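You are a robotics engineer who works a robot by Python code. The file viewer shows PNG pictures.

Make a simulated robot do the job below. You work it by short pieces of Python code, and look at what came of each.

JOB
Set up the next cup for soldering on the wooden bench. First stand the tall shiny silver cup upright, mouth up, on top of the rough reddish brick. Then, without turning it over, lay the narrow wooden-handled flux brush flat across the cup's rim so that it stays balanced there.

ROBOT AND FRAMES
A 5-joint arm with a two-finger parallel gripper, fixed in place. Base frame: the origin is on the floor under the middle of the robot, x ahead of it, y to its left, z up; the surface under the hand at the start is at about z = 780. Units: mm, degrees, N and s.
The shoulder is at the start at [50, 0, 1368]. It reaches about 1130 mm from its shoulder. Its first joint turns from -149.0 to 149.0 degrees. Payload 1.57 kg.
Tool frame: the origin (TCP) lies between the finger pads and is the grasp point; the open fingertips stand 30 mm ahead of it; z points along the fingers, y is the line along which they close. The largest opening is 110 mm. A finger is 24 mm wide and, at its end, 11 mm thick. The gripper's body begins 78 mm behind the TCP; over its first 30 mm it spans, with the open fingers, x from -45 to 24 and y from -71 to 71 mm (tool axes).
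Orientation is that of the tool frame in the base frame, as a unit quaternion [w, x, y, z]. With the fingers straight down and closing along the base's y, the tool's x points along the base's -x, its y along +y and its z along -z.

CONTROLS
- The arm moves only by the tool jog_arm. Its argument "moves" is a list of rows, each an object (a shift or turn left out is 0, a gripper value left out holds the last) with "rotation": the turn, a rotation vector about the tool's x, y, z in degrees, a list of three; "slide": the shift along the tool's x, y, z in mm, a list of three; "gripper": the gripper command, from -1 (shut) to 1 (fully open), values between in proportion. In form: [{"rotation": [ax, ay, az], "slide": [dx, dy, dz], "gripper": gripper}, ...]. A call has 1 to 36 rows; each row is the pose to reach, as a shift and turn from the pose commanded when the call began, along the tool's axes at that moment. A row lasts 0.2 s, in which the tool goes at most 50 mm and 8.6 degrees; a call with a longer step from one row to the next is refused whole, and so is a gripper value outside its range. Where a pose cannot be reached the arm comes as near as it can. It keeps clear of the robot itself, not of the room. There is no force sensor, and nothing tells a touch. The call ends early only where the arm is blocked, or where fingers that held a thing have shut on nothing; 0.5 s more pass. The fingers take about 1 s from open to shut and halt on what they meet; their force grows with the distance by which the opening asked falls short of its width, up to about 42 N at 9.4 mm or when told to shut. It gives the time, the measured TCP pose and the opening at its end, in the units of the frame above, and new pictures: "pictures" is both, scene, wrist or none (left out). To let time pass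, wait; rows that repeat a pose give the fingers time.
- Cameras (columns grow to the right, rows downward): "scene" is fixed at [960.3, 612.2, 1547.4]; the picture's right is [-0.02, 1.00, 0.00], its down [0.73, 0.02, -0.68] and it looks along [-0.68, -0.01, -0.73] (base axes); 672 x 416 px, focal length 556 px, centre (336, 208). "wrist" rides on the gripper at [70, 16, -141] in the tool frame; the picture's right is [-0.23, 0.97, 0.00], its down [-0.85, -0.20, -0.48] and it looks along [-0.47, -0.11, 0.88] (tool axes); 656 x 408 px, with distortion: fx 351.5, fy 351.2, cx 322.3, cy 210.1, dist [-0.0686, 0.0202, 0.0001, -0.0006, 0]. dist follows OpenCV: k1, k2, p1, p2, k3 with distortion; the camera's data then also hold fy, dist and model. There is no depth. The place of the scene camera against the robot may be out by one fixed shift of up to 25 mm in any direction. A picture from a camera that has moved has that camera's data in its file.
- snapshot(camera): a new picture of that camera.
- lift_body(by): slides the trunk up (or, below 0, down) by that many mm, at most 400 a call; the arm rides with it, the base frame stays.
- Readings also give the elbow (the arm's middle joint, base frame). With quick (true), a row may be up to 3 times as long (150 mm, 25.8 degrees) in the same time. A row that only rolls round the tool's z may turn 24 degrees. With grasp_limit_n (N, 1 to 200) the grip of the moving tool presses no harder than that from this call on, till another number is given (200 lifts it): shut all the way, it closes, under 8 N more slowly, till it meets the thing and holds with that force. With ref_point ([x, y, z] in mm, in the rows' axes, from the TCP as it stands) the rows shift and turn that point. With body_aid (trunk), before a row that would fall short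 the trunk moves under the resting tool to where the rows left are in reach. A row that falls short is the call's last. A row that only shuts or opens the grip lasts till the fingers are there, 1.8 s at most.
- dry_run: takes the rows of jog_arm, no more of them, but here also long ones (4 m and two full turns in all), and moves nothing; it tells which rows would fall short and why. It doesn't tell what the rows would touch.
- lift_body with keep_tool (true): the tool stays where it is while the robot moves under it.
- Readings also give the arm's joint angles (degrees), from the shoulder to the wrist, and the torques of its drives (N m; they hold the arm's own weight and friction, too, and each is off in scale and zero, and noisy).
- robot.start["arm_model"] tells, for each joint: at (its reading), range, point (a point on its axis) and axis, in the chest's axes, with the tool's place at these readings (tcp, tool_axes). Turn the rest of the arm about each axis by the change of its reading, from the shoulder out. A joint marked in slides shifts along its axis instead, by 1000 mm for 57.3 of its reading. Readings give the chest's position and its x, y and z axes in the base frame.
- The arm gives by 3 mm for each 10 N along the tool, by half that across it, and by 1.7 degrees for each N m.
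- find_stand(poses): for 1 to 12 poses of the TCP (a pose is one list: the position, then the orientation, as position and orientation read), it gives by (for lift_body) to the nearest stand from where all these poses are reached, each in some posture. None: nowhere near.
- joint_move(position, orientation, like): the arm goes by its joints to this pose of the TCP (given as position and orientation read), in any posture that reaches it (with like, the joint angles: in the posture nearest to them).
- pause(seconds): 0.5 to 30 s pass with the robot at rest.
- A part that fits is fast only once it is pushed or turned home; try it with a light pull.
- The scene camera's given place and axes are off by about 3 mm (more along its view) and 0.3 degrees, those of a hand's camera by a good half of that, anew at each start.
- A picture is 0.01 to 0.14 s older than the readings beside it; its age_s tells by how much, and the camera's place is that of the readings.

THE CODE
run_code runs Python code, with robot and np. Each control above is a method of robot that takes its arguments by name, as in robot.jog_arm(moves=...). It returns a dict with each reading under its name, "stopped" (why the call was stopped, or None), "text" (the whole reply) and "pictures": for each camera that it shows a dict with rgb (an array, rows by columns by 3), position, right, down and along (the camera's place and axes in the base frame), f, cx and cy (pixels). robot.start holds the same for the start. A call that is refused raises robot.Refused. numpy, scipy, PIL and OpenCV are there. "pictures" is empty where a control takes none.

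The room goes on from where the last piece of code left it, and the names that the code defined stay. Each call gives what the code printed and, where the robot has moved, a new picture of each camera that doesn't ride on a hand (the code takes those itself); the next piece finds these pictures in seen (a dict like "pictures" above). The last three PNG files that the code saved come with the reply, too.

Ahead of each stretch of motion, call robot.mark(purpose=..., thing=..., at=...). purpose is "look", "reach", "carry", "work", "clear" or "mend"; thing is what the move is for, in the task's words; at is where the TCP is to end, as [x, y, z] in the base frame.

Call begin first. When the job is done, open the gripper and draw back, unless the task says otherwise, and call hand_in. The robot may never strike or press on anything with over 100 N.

Request:
begin()

```text
The code runs in /workdir/runs/start0.
clock: 0.0
position: [236.2, 540.0, 1129.8]
orientation: [0.0, 0.0, 1.0, 0.0]
width: 110.2
joint angles: [-71.0, 0.0, 0.0, 2.9, 0.0, -90.0, 71.0]
joint torques: [-0.06, 0.04, -0.13, 0.25, 0.02, -0.02, -0.01]
elbow: [203.0, 444.4, 1368.6]
trunk travel left (down, up): [-863.0, 107.0]
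chest position: [-0.9, 0.0, 1369.2]
chest axes: [[1.0, 0.0, 0.0002], [0.0, 1.0, -0.0001], [-0.0002, 0.0001, 1.0]]
at 0 s; pictures: scene
```

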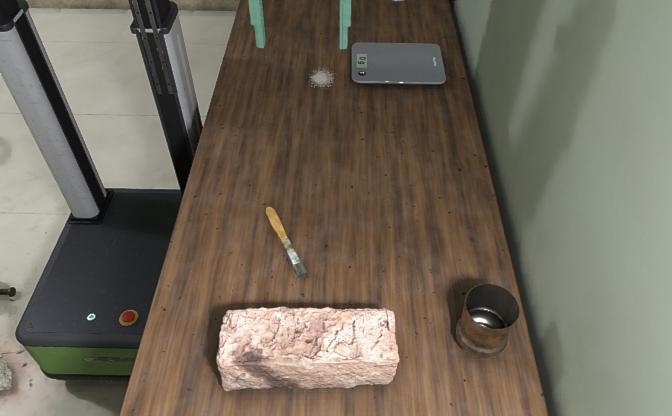

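```python
import json
from PIL import Image
s=robot.start
for k,v in s.items():
    if k!='pictures': print(k, v)
for k,v in s['pictures'].items():
    print(k,{a:b for a,b in v.items() if a!='rgb'})
w=robot.snapshot(camera='wrist')
print(w['text'])
p=w['pictures']['wrist']
print({a:b for a,b in p.items() if a!='rgb'})
Image.fromarray(p['rgb']).resize((1312,816),Image.LANCZOS).save('w0.png')
sc=s['pictures']['scene']
Image.fromarray(sc['rgb']).resize((1344,832),Image.LANCZOS).save('s0.png')
Image.fromarray(sc['rgb']).crop((200,190,540,410)).resize((1360,880),Image.LANCZOS).save('s0c.png')
```

```text
stopped None
text clock: 0.0
position: [236.2, 540.0, 1129.8]
orientation: [0.0, 0.0, 1.0, 0.0]
width: 110.2
joint angles: [-71.0, 0.0, 0.0, 2.9, 0.0, -90.0, 71.0]
joint torques: [-0.06, 0.04, -0.13, 0.25, 0.02, -0.02, -0.01]
elbow: [203.0, 444.4, 1368.6]
trunk travel left (down, up): [-863.0, 107.0]
chest position: [-0.9, 0.0, 1369.2]
chest axes: [[1.0, 0.0, 0.0002], [0.0, 1.0, -0.0001], [-0.0002, 0.0001, 1.0]]
clock 0.0
position [236.2, 540.0, 1129.8]
orientation [0.0, 0.0, 1.0, 0.0]
width 110.2
joint angles [-71.0, 0.0, 0.0, 2.9, 0.0, -90.0, 71.0]
joint torques [-0.06, 0.04, -0.13, 0.25, 0.02, -0.02, -0.01]
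elbow [203.0, 444.4, 1368.6]
trunk travel left (down, up) [-863.0, 107.0]
chest position [-0.9, 0.0, 1369.2]
chest axes [[1.0, 0.0, 0.0002], [0.0, 1.0, -0.0001], [-0.0002, 0.0001, 1.0]]
arm_model {'at': [-71.0, 0.0, 0.0, 2.94, -0.01, -89.98, 71.0], 'range': [[-147.0, 147.0], [0.0, 0.0], [0.0, 0.0], [0.0, 22.0], [-164.0, 164.0], [-115.0, 115.0], [-172.0, 172.0]], 'point': [[50.2, -0.1, -109.9], [50.3, -0.1, 0.1], [180.5, 378.1, 0.1], [203.7, 445.5, 0.1], [203.7, 445.5, 0.1], [236.2, 540.1, 0.1], [236.2, 540.1, -64.9]], 'axis': [[-0.0002, 0.0001, -1.0], [0.0, 0.0, 0.0], [0.0, 0.0, 0.0], [0.3255, 0.9455, 0.0], [0.3255, 0.9455, 0.0], [0.9455, -0.3255, 0.0], [0.0, 0.0003, -1.0]], 'slides': [False, False, False, True, False, False, False], 'tcp': [236.2, 540.2, -237.9], 'tool_axes': [[-1.0, 0.0, 0.0], [0.0, 1.0, 0.0003], [0.0, 0.0003, -1.0]]}
scene {'position': array([ 960.3,  612.2, 1547.4]), 'right': array([-0.0208,  0.9998,  0.    ]), 'down': array([ 0.7319,  0.0153, -0.6812]), 'along': array([-0.6811, -0.0142, -0.7321]), 'f': 555.9, 'cx': 336.0, 'cy': 208.0, 'age_s': 0.1}
wrist {'position': array([ 166.8,  554.3, 1270.6]), 'right': array([0.2271, 0.9738, 0.0016]), 'down': array([ 0.8551, -0.2002,  0.4783]), 'along': array([ 0.4661, -0.1073, -0.8782]), 'f': 351.5, 'cx': 322.3, 'cy': 210.1, 'fy': 351.2, 'dist': array([-0.0686,  0.0202,  0.0001, -0.0006,  0.    ]), 'model': 'radial', 'age_s': 0.07}
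taken
{'position': array([ 166.8,  554.3, 1270.6]), 'right': array([0.2271, 0.9738, 0.0016]), 'down': array([ 0.8551, -0.2002,  0.4783]), 'along': array([ 0.4661, -0.1073, -0.8782]), 'f': 351.5, 'cx': 322.3, 'cy': 210.1, 'fy': 351.2, 'dist': array([-0.0686,  0.0202,  0.0001, -0.0006,  0.    ]), 'model': 'radial', 'age_s': 0.07}
at 0 s; pictures: w0.png, s0.png, s0c.png
```

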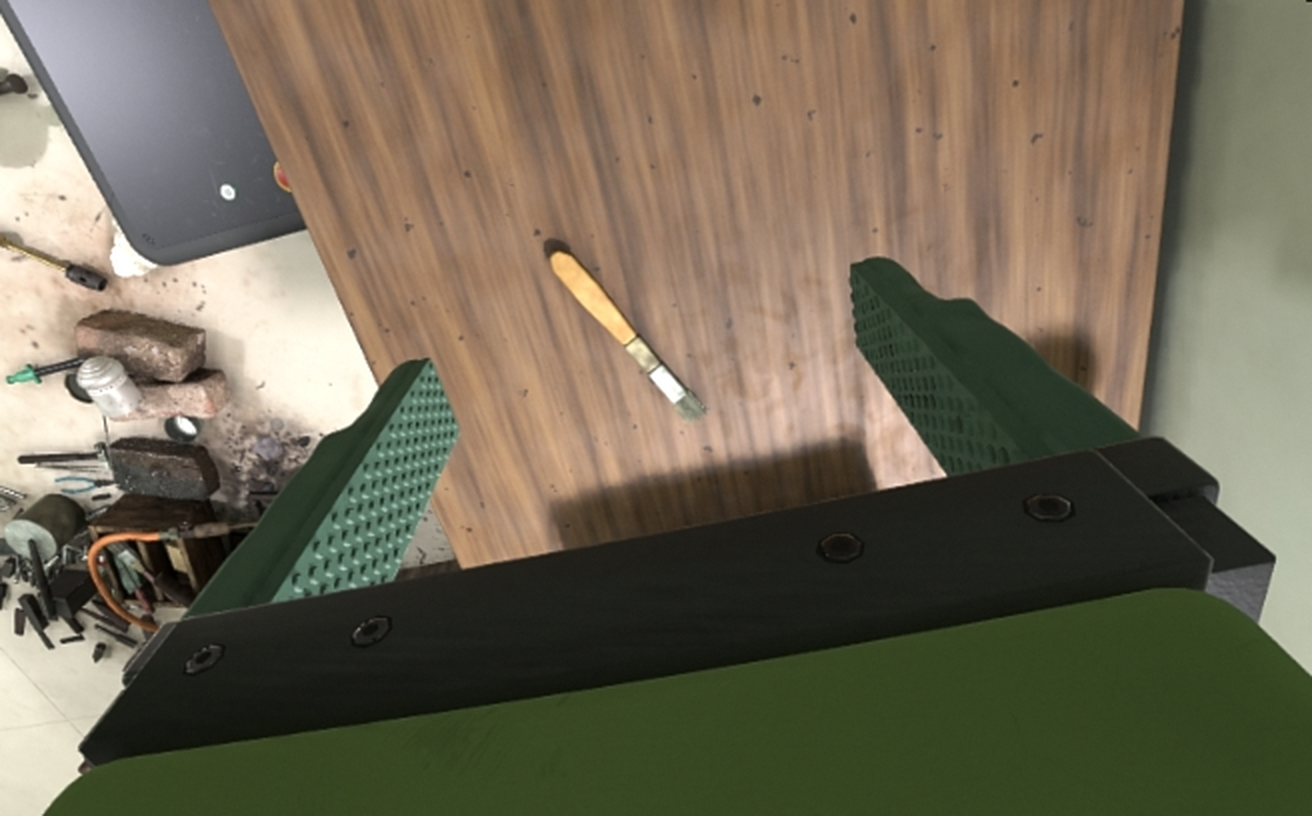

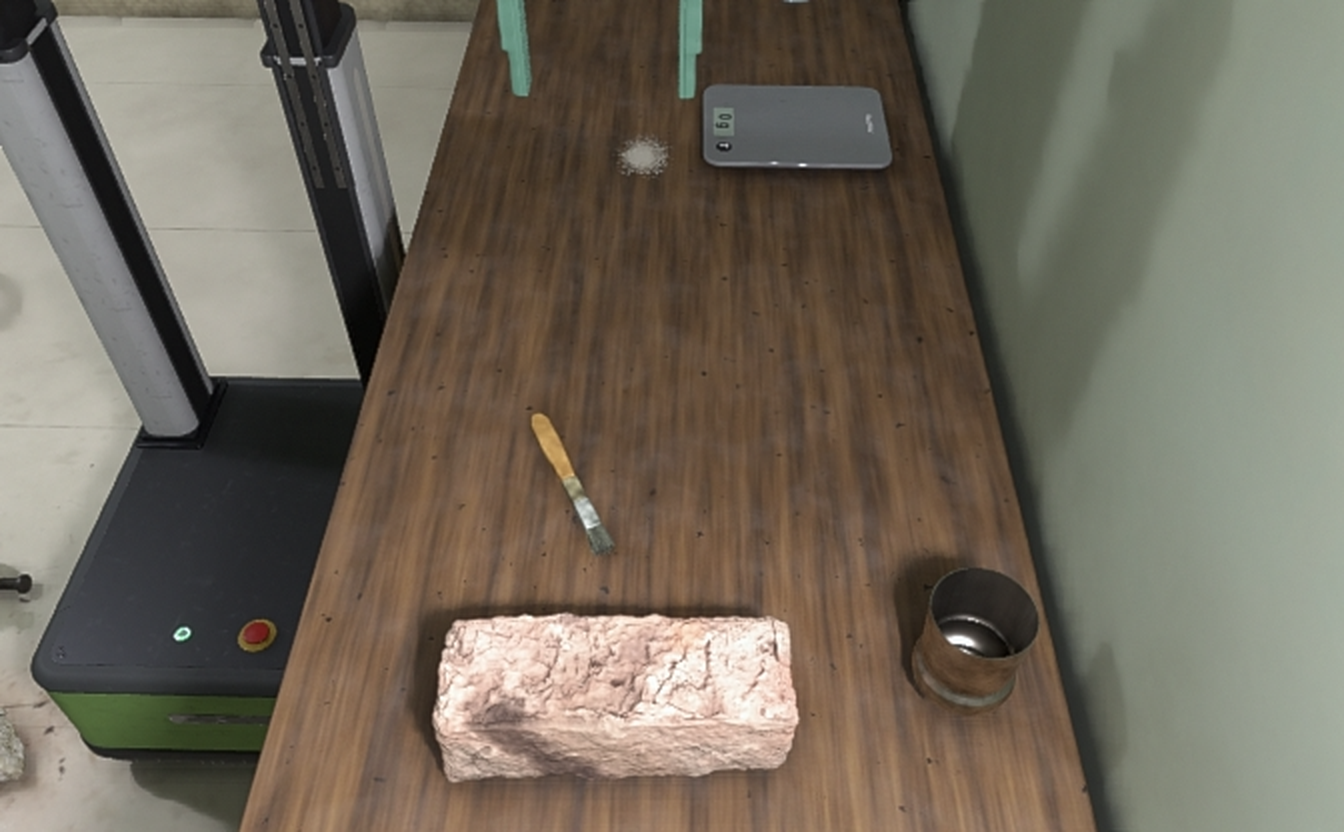

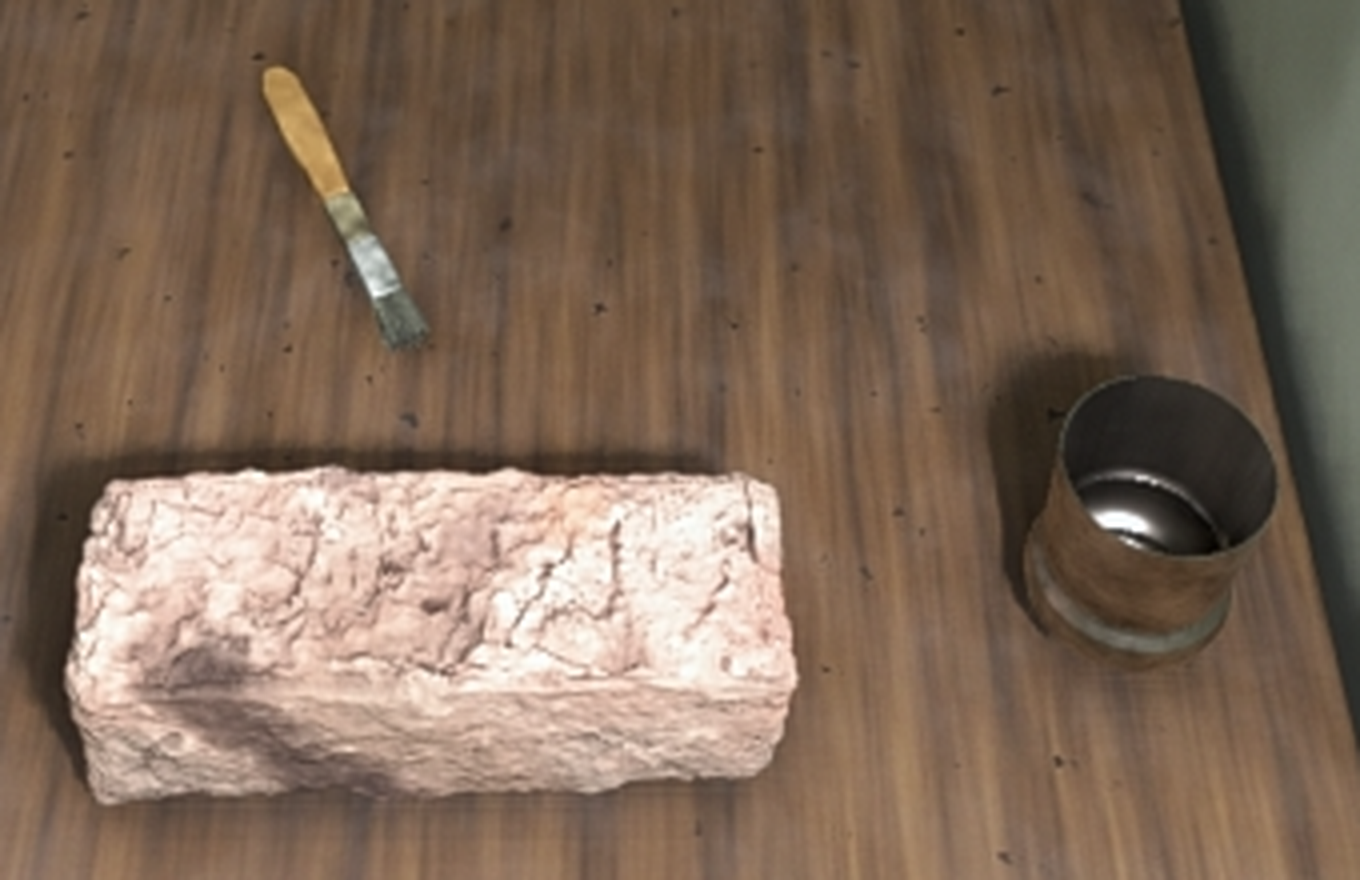

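```python
import cv2
from scipy.spatial.transform import Rotation as R
def ray(c,u,v):
    if 'dist' in c and c['dist'] is not None:
        K=np.array([[c['f'],0,c['cx']],[0,c.get('fy',c['f']),c['cy']],[0,0,1]])
        x,y=cv2.undistortPoints(np.array([[[u,v]]],float),K,np.array(c['dist']))[0,0]
    else:
        x,y=(u-c['cx'])/c['f'],(v-c['cy'])/c['f']
    d=np.array(c['along'])+x*np.array(c['right'])+y*np.array(c['down'])
    return d/np.linalg.norm(d)
def onz(c,u,v,z):
    d=ray(c,u,v); o=np.array(c['position']); return o+d*(z-o[2])/d[2]
def proj(c,P):
    P=np.atleast_2d(np.array(P,float))-np.array(c['position'])
    x=P@c['right'];y=P@c['down'];z=P@c['along']
    x=x/z;y=y/z
    if 'dist' in c:
        k1,k2,p1,p2,k3=c['dist']; r2=x*x+y*y; f=1+k1*r2+k2*r2**2+k3*r2**3
        x,y=x*f+2*p1*x*y+p2*(r2+2*x*x), y*f+p1*(r2+2*y*y)+2*p2*x*y
    return np.stack([c['f']*x+c['cx'],c.get('fy',c['f'])*y+c['cy']],1)
def ortho(c,z,xr,yr,s=2):
    xs=np.arange(xr[0],xr[1],1/s); ys=np.arange(yr[0],yr[1],1/s)
    X,Y=np.meshgrid(xs,ys,indexing='ij')
    uv=proj(c,np.stack([X.ravel(),Y.ravel(),np.full(X.size,z)],1)).astype(np.float32)
    return cv2.remap(c['rgb'],uv[:,0].reshape(X.shape),uv[:,1].reshape(X.shape),cv2.INTER_CUBIC)
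def crop(c,box,s,name):
    im=Image.fromarray(c['rgb']).crop(box); im=im.resize((im.width*s,im.height*s),Image.BICUBIC); im.save(name); return im
w0=p; s0=sc
for y in (540-66,540-55,540+55,540+66):
    print(y,proj(s0,[[248.2,y,1099.8],[224.2,y,1099.8]]))
crop(s0,(235,0,375,70),10,'a.png')
a=ortho(s0,780,(-50,520),(330,920),1.5); b=ortho(w0,780,(-50,520),(330,920),1.5)
Image.fromarray(np.hstack([a,b])).save('b.png')
```

```text
474 [[251.82248046  58.97376929]
 [253.81223804  50.15475227]]
485 [[259.31233586  59.06005486]
 [261.15511012  50.23768226]]
595 [[334.36919198  59.92473426]
 [334.73596736  51.06870041]]
606 [[341.89074432  60.01138499]
 [342.10930113  51.15197443]]
at 0 s; pictures: a.png, b.png
```

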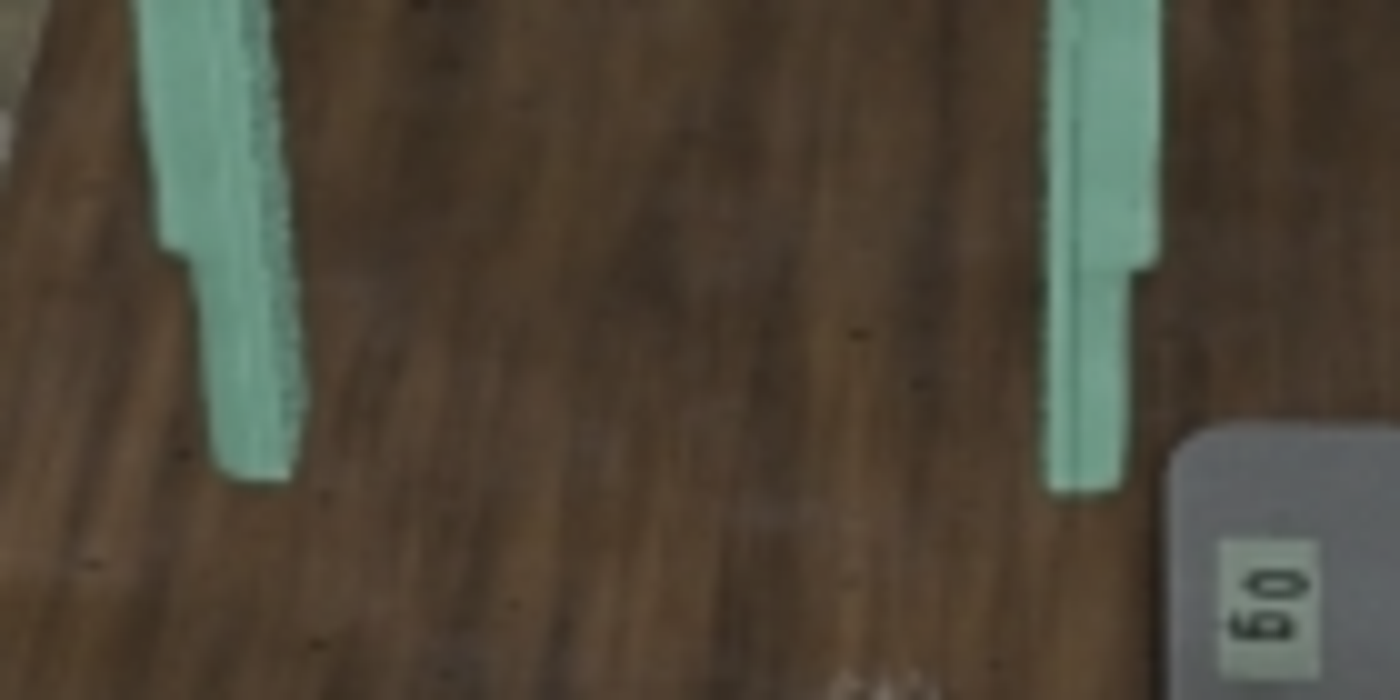

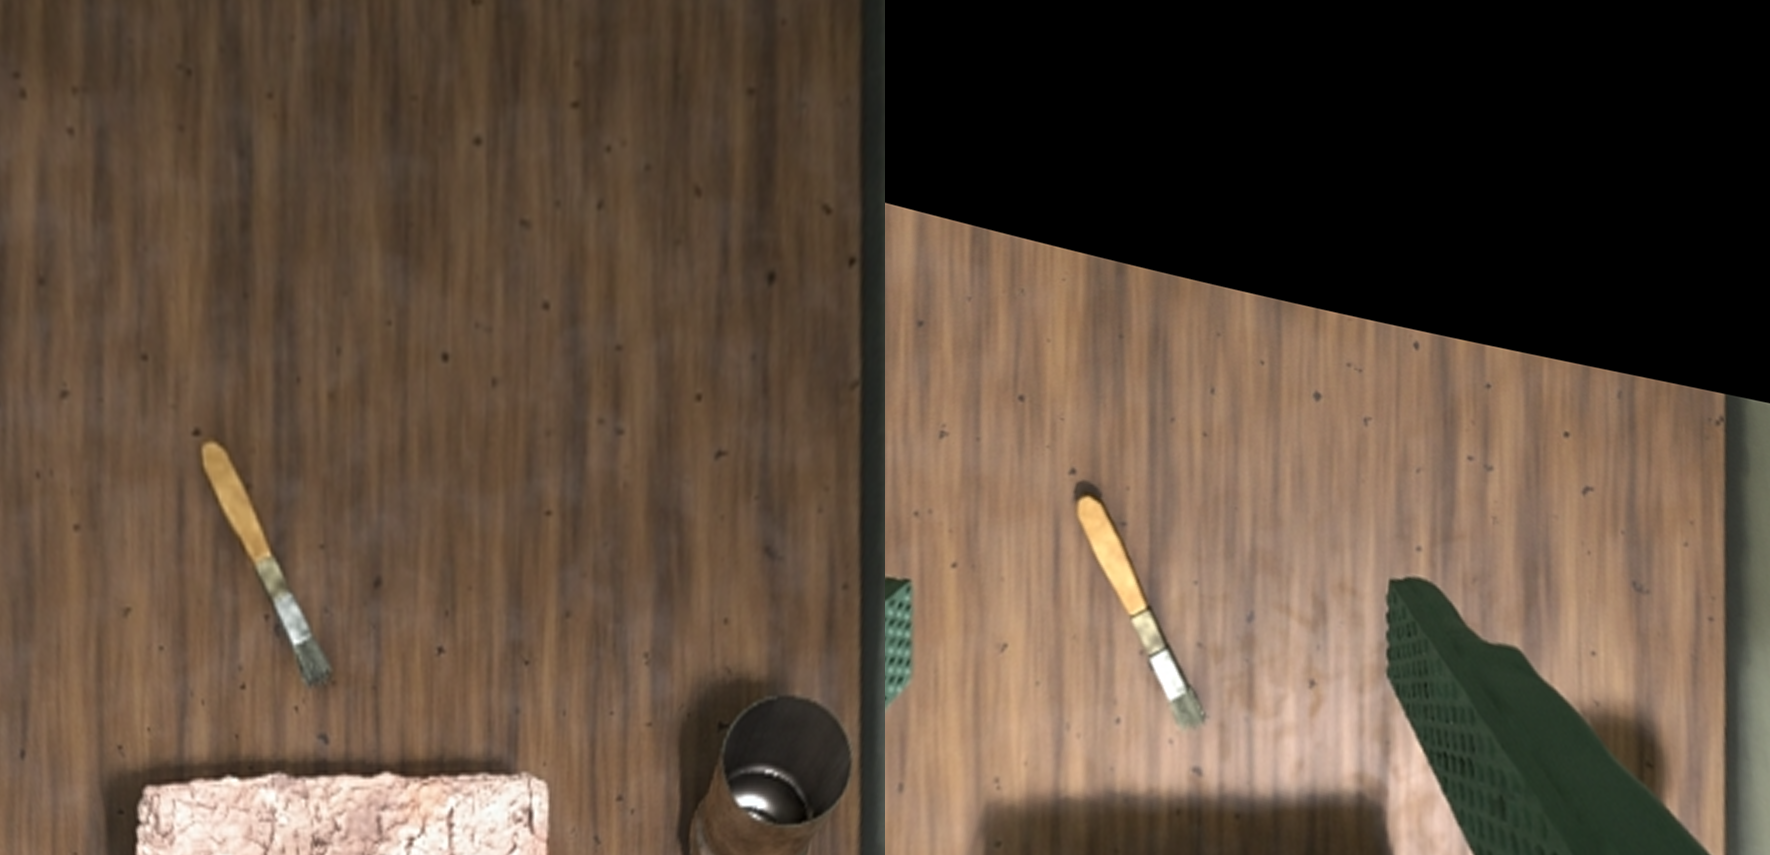

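```python
from scipy.optimize import least_squares
from scipy import ndimage as ndi
pairs=[((144,357),(1021,398)),((64,394),(943,434)),((197,432),(1072,471)),((445,357),(1317,396)),((546,305),(1416,345)),((698,397),(1566,434)),((720,454),(1587,490)),((76,527),(954,565)),((126,611),(1003,647)),((441,650),(1312,684)),((548,513),(1419,549)),((323,738),(1197,771)),((619,348),(1488,386)),((494,382),(1367,421))]
def o2p(q,off=0): return [-50+q[1]/1.5,330+(q[0]-off)/1.5,780]
US=np.array([proj(s0,o2p(a))[0] for a,b in pairs]); UW=np.array([proj(w0,o2p(b,885))[0] for a,b in pairs])
def adj(c,dp,dr):
    c2=dict(c); Rm=R.from_rotvec(np.radians(dr)).as_matrix()
    c2['position']=np.array(c['position'])+dp
    for k in('right','down','along'): c2[k]=Rm@np.array(c[k])
    return c2
tipsP=np.array([[248.2-2,485,1099.8],[248.2-2,595,1099.8]])
tipsU=np.array([[235+29.2-.5,48.2-.5],[235+104.5-.5,49.2-.5]])
def res(x):
    cs=adj(s0,x[:3],x[3:6]); cw=adj(w0,x[6:9],x[9:12]); z=x[12]
    P=np.array([onz(cw,u,v,z) for u,v in UW])
    r=[((proj(cs,P)-US)/0.5).ravel(),((proj(cs,tipsP)-tipsU)/0.8).ravel(),x[:3]/15,x[3:6]/.3,x[6:9]/2,x[9:12]/.18,[(z-780)/5]]
    return np.concatenate(r)
f=least_squares(res,np.r_[np.zeros(12),780]); print(f.x.round(2)); print(f.fun.round(1))
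print(np.sqrt(np.diag(np.linalg.inv(f.jac.T@f.jac))).round(2))
SC=lambda c: adj(c,f.x[:3],f.x[3:6])
S0=SC(s0)
crop(s0,(440,270,540,370),10,'a.png')
crop(s0,(205,295,410,400),7,'b.png')
crop(w0,(255,110,365,220),10,'c.png')
```

```text
[ 6.3300e+00 -7.3900e+00 -1.1090e+01  1.5000e-01 -1.5000e-01  5.0000e-02
 -8.0000e-01  1.5200e+00  6.4000e-01  1.4000e-01  4.0000e-02  1.0000e-02
  7.8332e+02]
[ 0.1  0.4  0.6  0.1 -0.7  0.2  0.  -0.1 -0.2  0.1  0.  -0.3 -0.5 -0.2
  0.1  0.3 -0.1  0.1 -1.  -0.   0.4  0.  -0.1 -0.  -0.1 -0.4  1.3  0.2
  0.2 -0.2  0.2 -0.1  0.4 -0.5 -0.7  0.5 -0.5  0.2 -0.4  0.8  0.3  0.8
  0.2  0.1  0.7]
[5.65 3.07 4.26 0.16 0.2  0.18 1.85 1.41 1.59 0.14 0.16 0.16 3.07]
at 0 s; pictures: a.png, b.png, c.png
```

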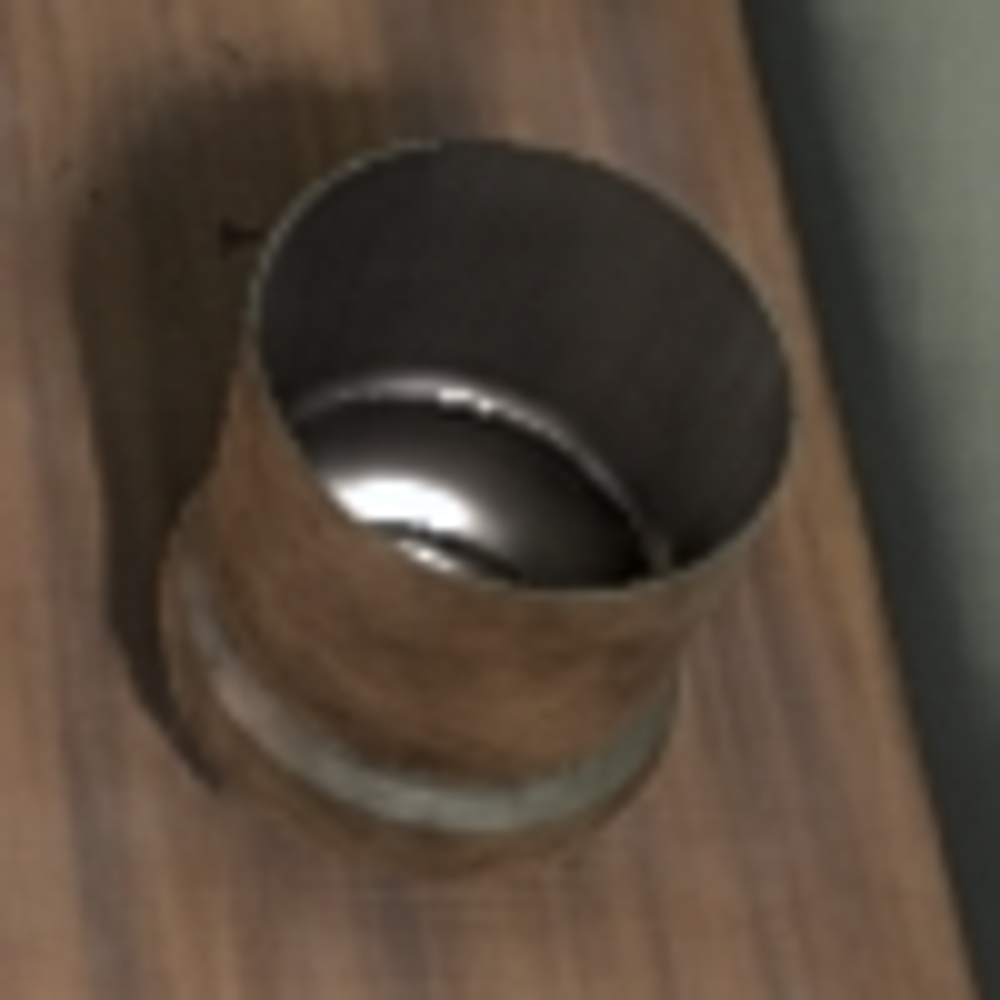

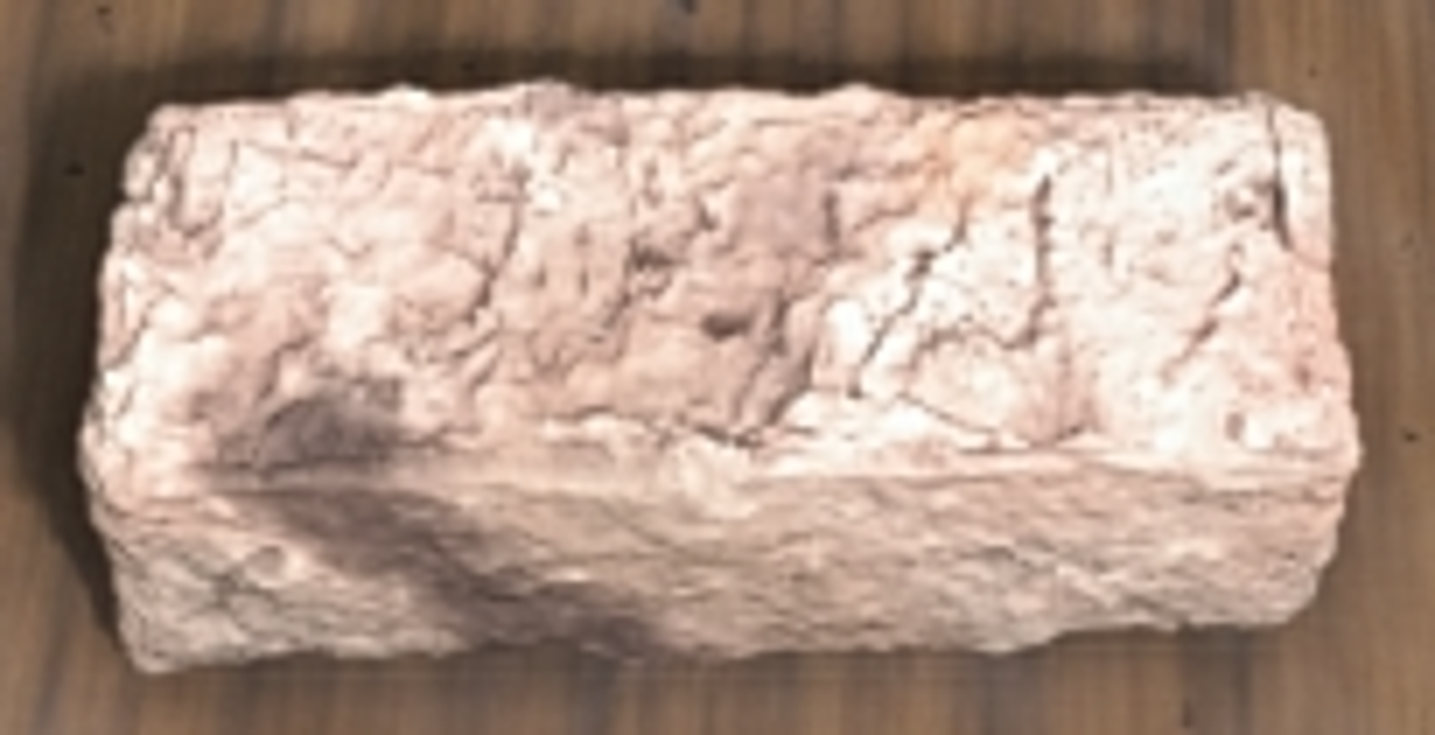

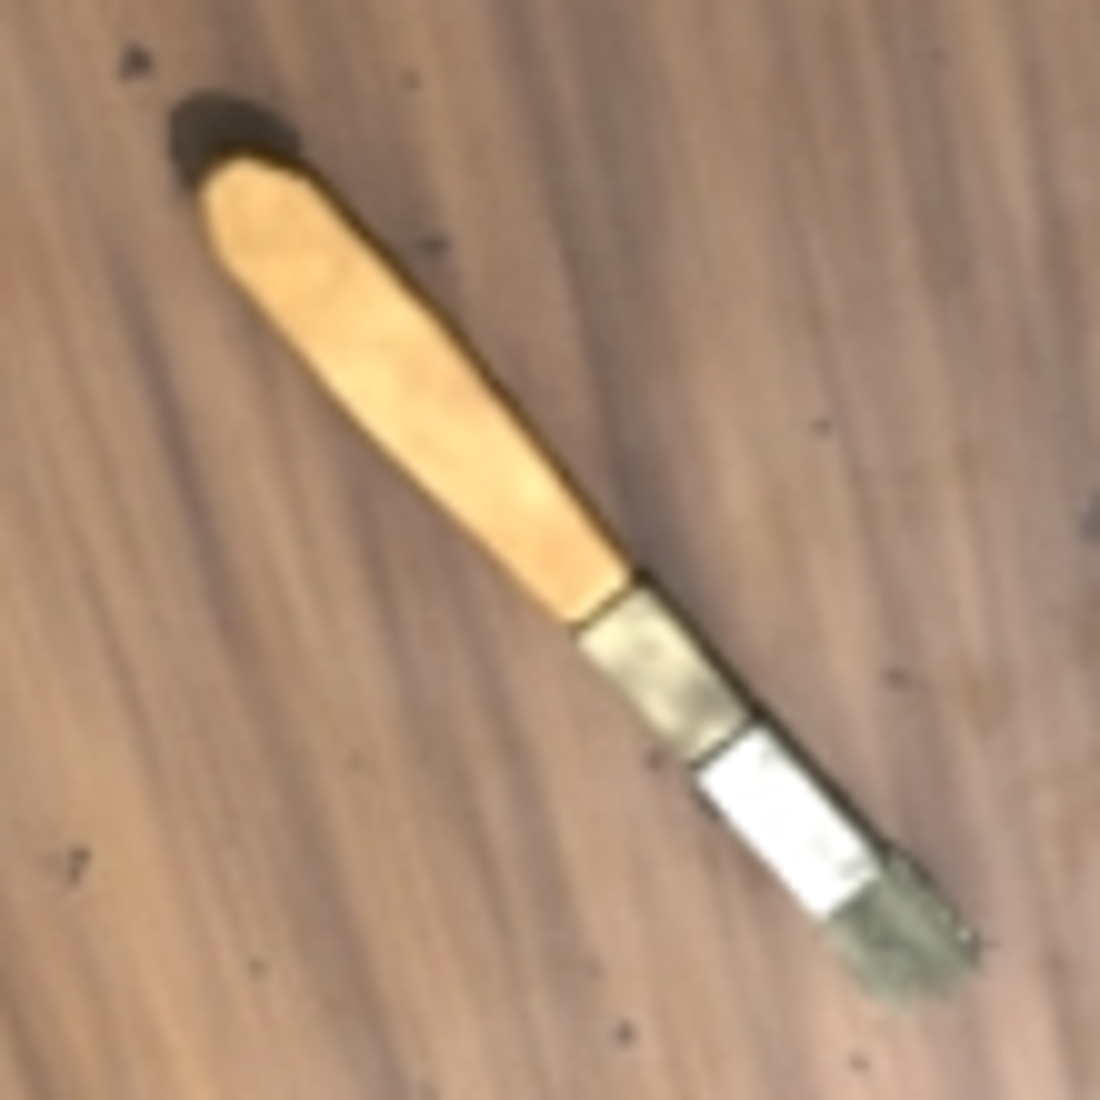

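```python
ZT=782
rim=np.array([(250,310),(290,215),(370,155),(470,140),(600,165),(700,230),(770,320),(795,410),(775,500),(700,570),(600,597),(500,588),(400,548),(320,485),(270,400)])/10+[440,270]-.5
bul=np.array([(185,510),(162,600),(180,700),(250,790),(350,850),(450,875),(560,855),(650,775),(680,700)])/10+[440,270]-.5
def circ(c,uv,z):
    P=np.array([onz(c,u,v,z) for u,v in uv])[:,:2]
    g=least_squares(lambda x:np.linalg.norm(P-x[:2],axis=1)-x[2],np.r_[P.mean(0),30]); return g.x.round(1),np.std(g.fun).round(2)
for z in (850,860,870,880,890,900,910): print('rim',z,circ(S0,rim,z))
for z in (782,795,805,815,825): print('bul',z,circ(S0,bul,z))
B=lambda u,v:(205+u/7-.5,295+v/7-.5)
print('bottom',onz(S0,*B(140,668),ZT),onz(S0,*B(700,655),ZT),onz(S0,*B(1300,620),ZT))
for z in (835,845,855):
    print(z,[onz(S0,*B(*q),z).round(0) for q in [(95,500),(1355,470),(1320,105),(150,105)]])
W0=adj(w0,f.x[6:9],f.x[9:12])
for q in [(220,165),(605,605),(730,745),(855,895),(935,985)]:
    print(onz(W0,255+q[0]/10-.5,110+q[1]/10-.5,ZT+8).round(1))
print('wall/edge',onz(S0,520,310,ZT),onz(S0,480,130,ZT), onz(S0,150,320,ZT))
```

```text
rim 850 (array([518.6, 822.3,  38.7]), np.float64(0.34))
rim 860 (array([525.2, 819.2,  38.2]), np.float64(0.34))
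rim 870 (array([531.7, 816. ,  37.6]), np.float64(0.33))
rim 880 (array([538.2, 812.8,  37. ]), np.float64(0.33))
rim 890 (array([544.7, 809.7,  36.5]), np.float64(0.32))
rim 900 (array([551.3, 806.5,  35.9]), np.float64(0.32))
rim 910 (array([557.8, 803.3,  35.3]), np.float64(0.31))
bul 782 (array([524.7, 819.5,  39.1]), np.float64(0.32))
bul 795 (array([532.3, 815.8,  38.4]), np.float64(0.31))
bul 805 (array([538.2, 813. ,  37.9]), np.float64(0.31))
bul 815 (array([544. , 810.1,  37.4]), np.float64(0.3))
bul 825 (array([549.9, 807.3,  36.9]), np.float64(0.3))
bottom [623.85208018 441.15747403 782.        ] [618.50093293 554.41099695 782.        ] [608.19838527 676.65386659 782.        ]
835 [array([614., 439., 835.]), array([602., 684., 835.]), array([519., 681., 835.]), array([525., 435., 835.])]
845 [array([619., 441., 845.]), array([607., 683., 845.]), array([525., 680., 845.]), array([531., 438., 845.])]
855 [array([624., 443., 855.]), array([613., 681., 855.]), array([532., 679., 855.]), array([537., 440., 855.])]
[277.3 466.7 790. ]
[353.1 503.  790. ]
[379.3 515.9 790. ]
[408.2 529.  790. ]
[426.4 538.  790. ]
wall/edge [481.37135867 887.42153139 782.        ] [ 35.14693462 892.92601934 782.        ] [513.03016605 307.29456864 782.        ]
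at 0 s; pictures: none, as the robot has not moved
```

```python
R0=R.from_quat([0,1,0,0])
def Ryaw(y): return R.from_euler('z',y,degrees=True)*R0
def quat(Rr): q=Rr.as_quat(); return [q[3],q[0],q[1],q[2]]
cmd={'p':np.array([236.2,540.0,1129.8]),'yaw':0.0}
def rows_from(poses):
    Rc=Ryaw(cmd['yaw']); rows=[]
    for P,y,g in poses:
        r={'slide':[float(v) for v in Rc.inv().apply(np.array(P)-cmd['p'])],'rotation':[float(v) for v in (Rc.inv()*Ryaw(y)).as_rotvec(degrees=True)]}
        if g is not None: r['gripper']=float(g)
        rows.append(r)
    return rows
def go(poses,**kw):
    r=robot.jog_arm(moves=rows_from(poses),**kw)
    if r['stopped'] is None:
        cmd['p']=np.array(poses[-1][0],float); cmd['yaw']=poses[-1][1]
    print(r['text']); print('stopped',r['stopped'])
    return r
def ease(n):
    t=np.arange(1,n+1)/n; return t*t*(3-2*t)
def bez(pts,n):
    pts=np.array(pts,float); t=np.linspace(0,1,400); Q=np.repeat(pts[None],400,0)
    while Q.shape[1]>1: Q=Q[:,:-1]*(1-t)[:,None,None]+Q[:,1:]*t[:,None,None]
    Q=Q[:,0]; 
    return Q if n is None else resamp(Q,n)
def resamp(Q,n):
    L=np.r_[0,np.cumsum(np.linalg.norm(np.diff(Q,axis=0),axis=1))]; e=ease(n)*L[-1]
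    return np.stack([np.interp(e,L,Q[:,i]) for i in range(3)],1)
camT={k:R0.inv().apply(np.array(w0[k])-(cmd['p'] if k=='position' else 0)) for k in('position','right','down','along')}
def camat(P,yaw):
    c=dict(w0); Rr=Ryaw(yaw)
    for k in camT: c[k]=Rr.apply(camT[k])+(np.array(P) if k=='position' else 0)
    return c
for P,y in [((480,752,1050),70),((500,770,1040),75),((460,735,1060),60),((490,745,1040),70),((500,750,1030),65)]:
    c=camat(P,y); print(P,y,proj(c,[[545,809,890],[560,843,890],[545,809,782],[572,560,850],[572,680,850]]).round(0).tolist())
print(robot.find_stand(poses=[[545,809,880]+quat(Ryaw(90)),[572,560,960]+quat(Ryaw(90)),[353,503,813]+quat(Ryaw(25))])['text'])
print(robot.dry_run(moves=rows_from([((480,752,1050),70,None),((545,809,960),90,None),((545,809,875),90,None)]))['text'])
```

```text
(480, 752, 1050) 70 [[299.0, 201.0], [307.0, 233.0], [304.0, 161.0], [106.0, -27.0], [201.0, 95.0]]
(500, 770, 1040) 75 [[300.0, 179.0], [304.0, 215.0], [305.0, 142.0], [109.0, -92.0], [203.0, 56.0]]
(460, 735, 1060) 60 [[312.0, 222.0], [324.0, 250.0], [314.0, 180.0], [108.0, 49.0], [208.0, 139.0]]
(490, 745, 1040) 70 [[312.0, 206.0], [319.0, 239.0], [314.0, 165.0], [114.0, -28.0], [211.0, 97.0]]
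(500, 750, 1030) 65 [[325.0, 202.0], [335.0, 236.0], [324.0, 160.0], [104.0, -22.0], [212.0, 98.0]]
by: None
would fall short: row 1, 2, 3 (row 1: the arm can't take that pose from this posture; short by 327.0 mm and 68.0 degrees; no clear posture reaches the last pose from here; with body_aid the robot looks for a place from which the rows are in reach)
at 0 s; pictures: scene
```

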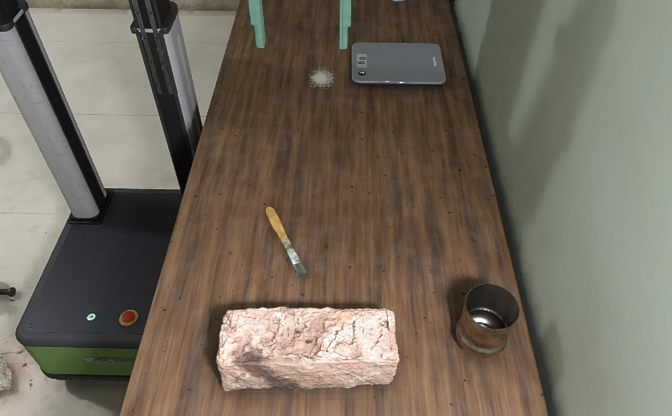

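```python
def Rot(yaw,tilt=0): return R.from_euler('z',yaw,degrees=True)*R.from_euler('y',-tilt,degrees=True)*R0
print(Rot(58,20).as_matrix().round(2))
cmd={'p':np.array([236.2,540.0,1129.8]),'R':R0}
def rows_from(poses):
    Rc=cmd['R']; rows=[]
    for P,Rr,g in poses:
        r={'slide':[float(v) for v in Rc.inv().apply(np.array(P)-cmd['p'])],'rotation':[float(v) for v in (Rc.inv()*Rr).as_rotvec(degrees=True)]}
        if g is not None: r['gripper']=float(g)
        rows.append(r)
    return rows
def go(poses,**kw):
    r=robot.jog_arm(moves=rows_from(poses),**kw)
    if r['stopped'] is None:
        cmd['p']=np.array(poses[-1][0],float); cmd['R']=poses[-1][1]
    print(r['text']); print('stopped',r['stopped'])
    return r
def dry(poses): return robot.dry_run(moves=rows_from(poses))['text']
for dz in (-10,-20,-30,-40,-50,-60,-80,-120,20,40,60,80):
    print(dz,dry([(cmd['p']+[0,0,dz],R0,None)]))
print(dry([((480,752,1129.8),Rot(60),None)]))
for t in (10,15,20,25,30):
    print(t,robot.find_stand(poses=[[545,809,860]+quat(Rot(58.5,t))])['text'], dry([((545,809,1368-238*np.cos(np.radians(t))),Rot(58.5,t),None)]))
```

```text
[[-0.5  -0.85  0.18]
 [-0.8   0.53  0.29]
 [-0.34 -0.   -0.94]]
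-10 would fall short: row 1 (row 1: the arm can't take that pose from this posture; short by 10.0 mm and 0.0 degrees; no clear posture reaches the last pose from here; with body_aid the robot looks for a place from which the rows are in reach)
-20 would fall short: row 1 (row 1: the arm can't take that pose from this posture; short by 20.0 mm and 0.0 degrees; no clear posture reaches the last pose from here; with body_aid the robot looks for a place from which the rows are in reach)
-30 would fall short: row 1 (row 1: the arm can't take that pose from this posture; short by 30.0 mm and 0.0 degrees; no clear posture reaches the last pose from here; with body_aid the robot looks for a place from which the rows are in reach)
-40 would fall short: row 1 (row 1: the arm can't take that pose from this posture; short by 39.0 mm and 0.0 degrees; no clear posture reaches the last pose from here; with body_aid the robot looks for a place from which the rows are in reach)
-50 would fall short: row 1 (row 1: the arm can't take that pose from this posture; short by 49.0 mm and 0.0 degrees; the last pose is in reach with the trunk moved by -50.0 mm; with body_aid the robot looks for a place from which the rows are in reach)
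-60 would fall short: row 1 (row 1: the arm can't take that pose from this posture; short by 60.0 mm and 0.0 degrees; no clear posture reaches the last pose from here; with body_aid the robot looks for a place from which the rows are in reach)
-80 would fall short: row 1 (row 1: the arm can't take that pose from this posture; short by 79.0 mm and 0.0 degrees; no clear posture reaches the last pose from here; with body_aid the robot looks for a place from which the rows are in reach)
-120 would fall short: row 1 (row 1: the arm can't take that pose from this posture; short by 119.0 mm and 0.0 degrees; no clear posture reaches the last pose from here; with body_aid the robot looks for a place from which the rows are in reach)
20 would fall short: row 1 (row 1: the arm can't take that pose from this posture; short by 20.0 mm and 0.0 degrees; no clear posture reaches the last pose from here; with body_aid the robot looks for a place from which the rows are in reach)
40 would fall short: row 1 (row 1: the arm can't take that pose from this posture; short by 41.0 mm and 0.0 degrees; no clear posture reaches the last pose from here; with body_aid the robot looks for a place from which the rows are in reach)
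60 would fall short: row 1 (row 1: the arm can't take that pose from this posture; short by 60.0 mm and 0.0 degrees; no clear posture reaches the last pose from here; with body_aid the robot looks for a place from which the rows are in reach)
80 would fall short: row 1 (row 1: the arm can't take that pose from this posture; short by 81.0 mm and 0.0 degrees; no clear posture reaches the last pose from here; with body_aid the robot looks for a place from which the rows are in reach)
every row is in reach
10 by: None would fall short: row 1 (row 1: joint 2 at its end (1 is at the shoulder); short by 13.0 mm and 2.0 degrees; no clear posture reaches the last pose from here; with body_aid the robot looks for a place from which the rows are in reach)
15 by: None every row is in reach
20 by: None would fall short: row 1 (row 1: the arm can't take that pose from this posture; short by 353.0 mm and 53.0 degrees; another posture of the arm reaches the last pose; with body_aid the robot looks for a place from which the rows are in reach)
25 by: None would fall short: row 1 (row 1: the arm can't take that pose from this posture; short by 376.0 mm and 58.0 degrees; another posture of the arm reaches the last pose; with body_aid the robot looks for a place from which the rows are in reach)
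30 by: None would fall short: row 1 (row 1: the arm can't take that pose from this posture; short by 388.0 mm and 62.0 degrees; another posture of the arm reaches the last pose; with body_aid the robot looks for a place from which the rows are in reach)
at 0 s; pictures: scene
```

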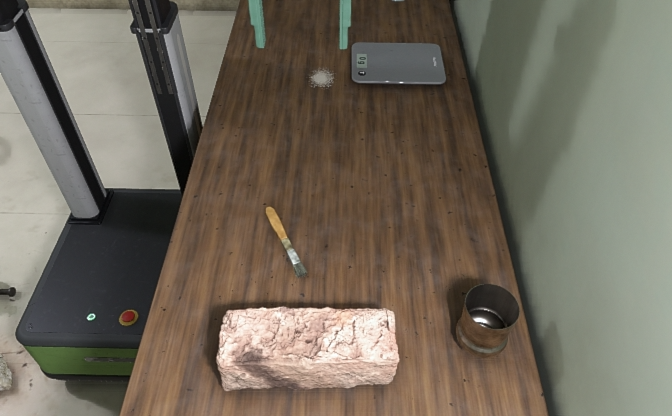

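```python
LW=238.0
SH=np.array([49.5,0.0])
J={'a':np.degrees(np.arctan2(540,236.2-SH[0])),'r':np.hypot(540,236.2-SH[0]),'t':0.0,'zs':1129.8+LW}
J['q']=J['a']
def fk(j):
    a=np.radians(j['a']);t=np.radians(j['t']); rr=j['r']+LW*np.sin(t)
    return np.array([SH[0]+rr*np.cos(a),SH[1]+rr*np.sin(a),j['zs']-LW*np.cos(t)]), Rot(j['a'],j['t'])*R.from_euler('z',j['q'],degrees=True)
def jfor(x,y,t,q,zs=None):
    return {'a':np.degrees(np.arctan2(y-SH[1],x-SH[0])),'r':np.hypot(y-SH[1],x-SH[0])-LW*np.sin(np.radians(t)),'t':t,'q':q,'zs':J['zs'] if zs is None else zs}
def mix(j0,j1,s):
    P=fk(j0)[0]*(1-s)+fk(j1)[0]*s
    return jfor(P[0],P[1],j0['t']*(1-s)+j1['t']*s,j0['q']*(1-s)+j1['q']*s,j0['zs'])
print(J,fk(J)[0],quat(fk(J)[1]))
Jc=jfor(545,809,15,0); print(Jc)
for s_ in (.3,.4,.5,.55,.6,.65,.7,.8,1):
    P,Rr=fk(mix(J,Jc,s_)); c=dict(w0)
    for k in camT: c[k]=Rr.apply(camT[k])+(P if k=='position' else 0)
    print(s_,P.round(0),proj(c,[[545,809,890],[545,809,782],[572,440,850],[572,560,850],[572,680,850]]).round(0).tolist())
print(dry([fk(mix(J,Jc,s_))+(None,) for s_ in ease(14)]))
```

```text
{'a': np.float64(70.92764725933112), 'r': np.float64(571.3640608228698), 't': 0.0, 'zs': 1367.8, 'q': np.float64(70.92764725933112)} [ 236.2  540.  1129.8] [np.float64(0.0), np.float64(0.0), np.float64(1.0), np.float64(0.0)]
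{'a': np.float64(58.513174412206226), 'r': np.float64(887.085024123731), 't': 15, 'q': 0, 'zs': 1367.8}
0.3 [ 329.  621. 1131.] [[436.0, 253.0], [414.0, 214.0], [177.0, 251.0], [260.0, 252.0], [341.0, 252.0]]
0.4 [ 360.  648. 1131.] [[403.0, 238.0], [384.0, 199.0], [132.0, 216.0], [221.0, 223.0], [306.0, 230.0]]
0.5 [ 391.  674. 1132.] [[373.0, 218.0], [358.0, 179.0], [87.0, 171.0], [184.0, 188.0], [274.0, 202.0]]
0.55 [ 406.  688. 1132.] [[360.0, 206.0], [346.0, 167.0], [64.0, 144.0], [166.0, 166.0], [259.0, 186.0]]
0.6 [ 421.  701. 1133.] [[347.0, 192.0], [336.0, 155.0], [41.0, 114.0], [148.0, 142.0], [245.0, 168.0]]
0.65 [ 437.  715. 1133.] [[337.0, 178.0], [326.0, 141.0], [17.0, 79.0], [132.0, 116.0], [232.0, 148.0]]
0.7 [ 452.  728. 1134.] [[327.0, 161.0], [318.0, 125.0], [-7.0, 38.0], [116.0, 86.0], [220.0, 126.0]]
0.8 [ 483.  755. 1135.] [[312.0, 125.0], [307.0, 91.0], [-63.0, -66.0], [88.0, 15.0], [201.0, 75.0]]
1 [ 545.  809. 1138.] [[309.0, 32.0], [306.0, 5.0], [-440.0, -754.0], [43.0, -205.0], [187.0, -61.0]]
every row is in reach
at 0 s; pictures: scene
```

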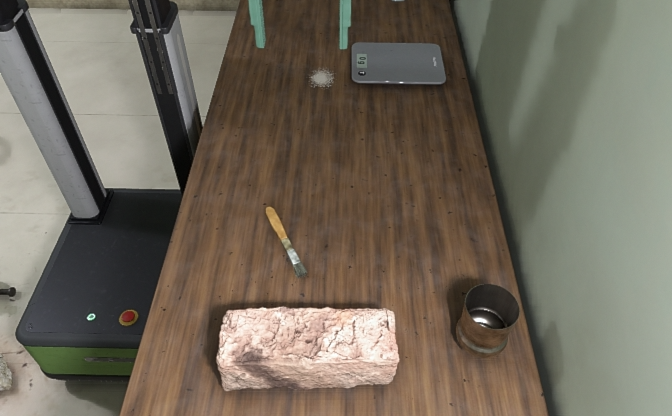

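```python
def goj(js,gs=None,**kw):
    global J
    gs=gs if gs is not None else [None]*len(js)
    r=go([fk(j)+(g,) for j,g in zip(js,gs)],**kw)
    if r['stopped'] is None: J=dict(js[-1])
    return r
robot.mark(purpose='reach',thing='tall shiny silver cup',at=[545,809,860])
J0=dict(J)
r1=goj([mix(J0,Jc,0.63*e) for e in ease(9)],pictures='both')
print(fk(J)[0],quat(fk(J)[1]))
w1=robot.snapshot(camera='wrist')['pictures']['wrist']; s1=r1['pictures']['scene']
crop(w1,(0,0,656,408),2,'a.png')
```

```text
clock: 2.5
position: [428.7, 710.4, 1132.7]
orientation: [0.059, -0.304, 0.949, 0.056]
width: 110.2
joint angles: [-61.9, 0.0, 0.0, 14.1, -0.1, -80.7, 26.5]
joint torques: [0.19, 0.06, -0.15, -0.31, -0.04, 0.27, 0.04]
elbow: [363.7, 588.4, 1368.9]
joints allow a turn about the tool's z of: [140.0, -190.0]
trunk travel left (down, up): [-863.0, 107.0]
chest position: [-0.8, 0.0, 1369.2]
chest axes: [[1.0, 0.0, 0.0002], [0.0, 1.0, 0.0], [-0.0002, 0.0, 1.0]]
stopped None
[ 430.744       709.47       1133.02983679] [np.float64(0.05925882317229643), np.float64(-0.3038676905158711), np.float64(0.9491464877714074), np.float64(0.05721680948800589)]
at 2 s; pictures: scene, a.png
```

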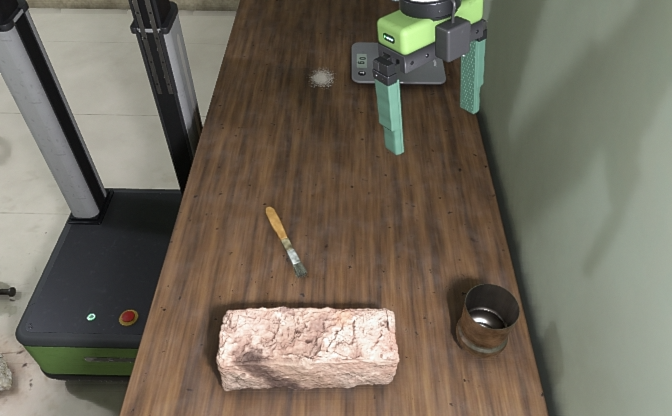

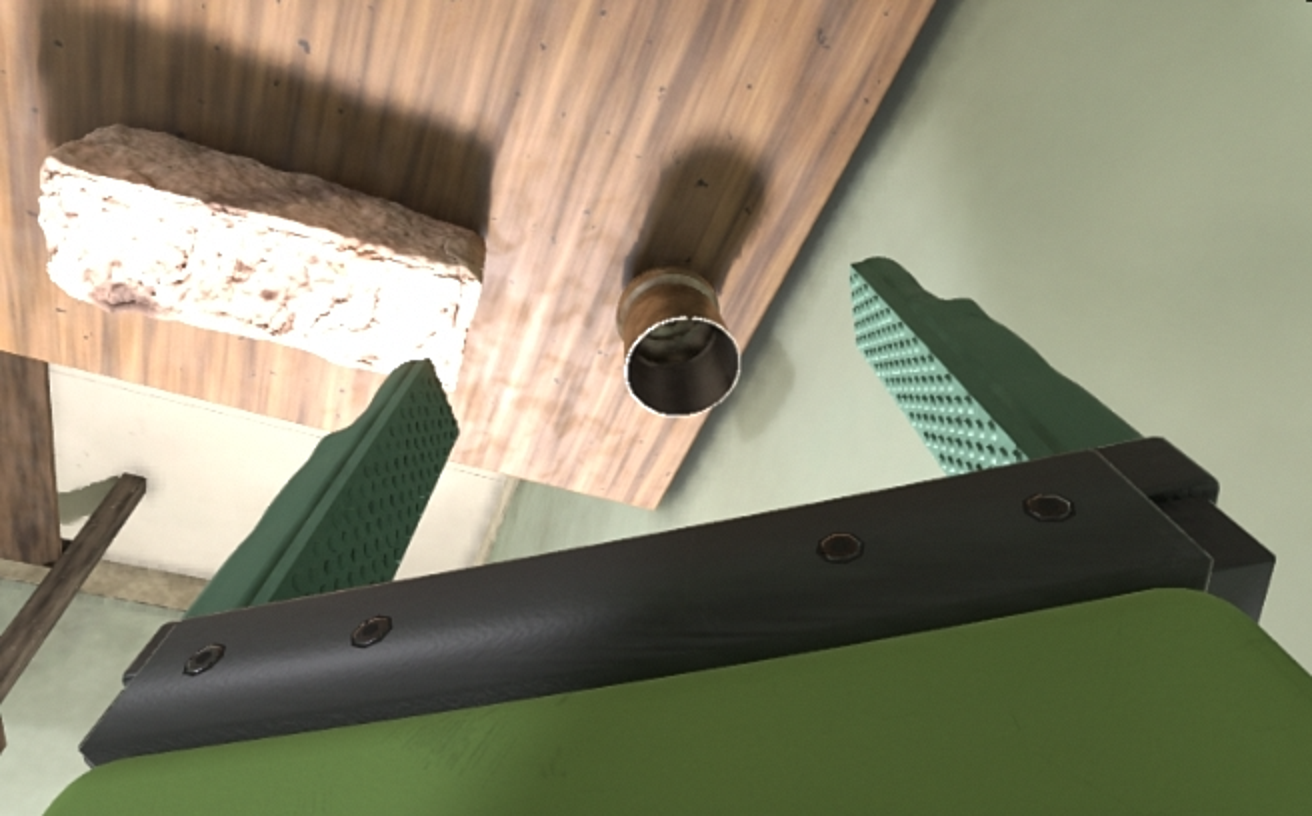

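```python
print({a:b for a,b in w1.items() if a!='rgb'}); print({a:b for a,b in r1['pictures']['wrist'].items() if a!='rgb'})
a=ortho(S0,782,(380,700),(400,920),2.5); b=ortho(w1,782,(380,700),(400,920),2.5)
Image.fromarray(np.vstack([a,b])).save('a.png')
crop(w1,(295,120,385,220),10,'b.png')
crop(s1,(365,70,495,165),10,'c.png')
```

```text
{'position': array([ 351.8,  662.3, 1263.2]), 'right': array([-0.3835,  0.9179,  0.1027]), 'down': array([0.771 , 0.2569, 0.5828]), 'along': array([ 0.5085,  0.3026, -0.8061]), 'f': 351.5, 'cx': 322.3, 'cy': 210.1, 'fy': 351.2, 'dist': array([-0.0686,  0.0202,  0.0001, -0.0006,  0.    ]), 'model': 'radial', 'age_s': 0.072}
{'position': array([ 351.8,  662.3, 1263.2]), 'right': array([-0.3835,  0.9179,  0.1027]), 'down': array([0.771 , 0.2569, 0.5828]), 'along': array([ 0.5085,  0.3026, -0.8061]), 'f': 351.5, 'cx': 322.3, 'cy': 210.1, 'fy': 351.2, 'dist': array([-0.0686,  0.0202,  0.0001, -0.0006,  0.    ]), 'model': 'radial', 'age_s': 0.072}
at 2 s; pictures: a.png, b.png, c.png
```

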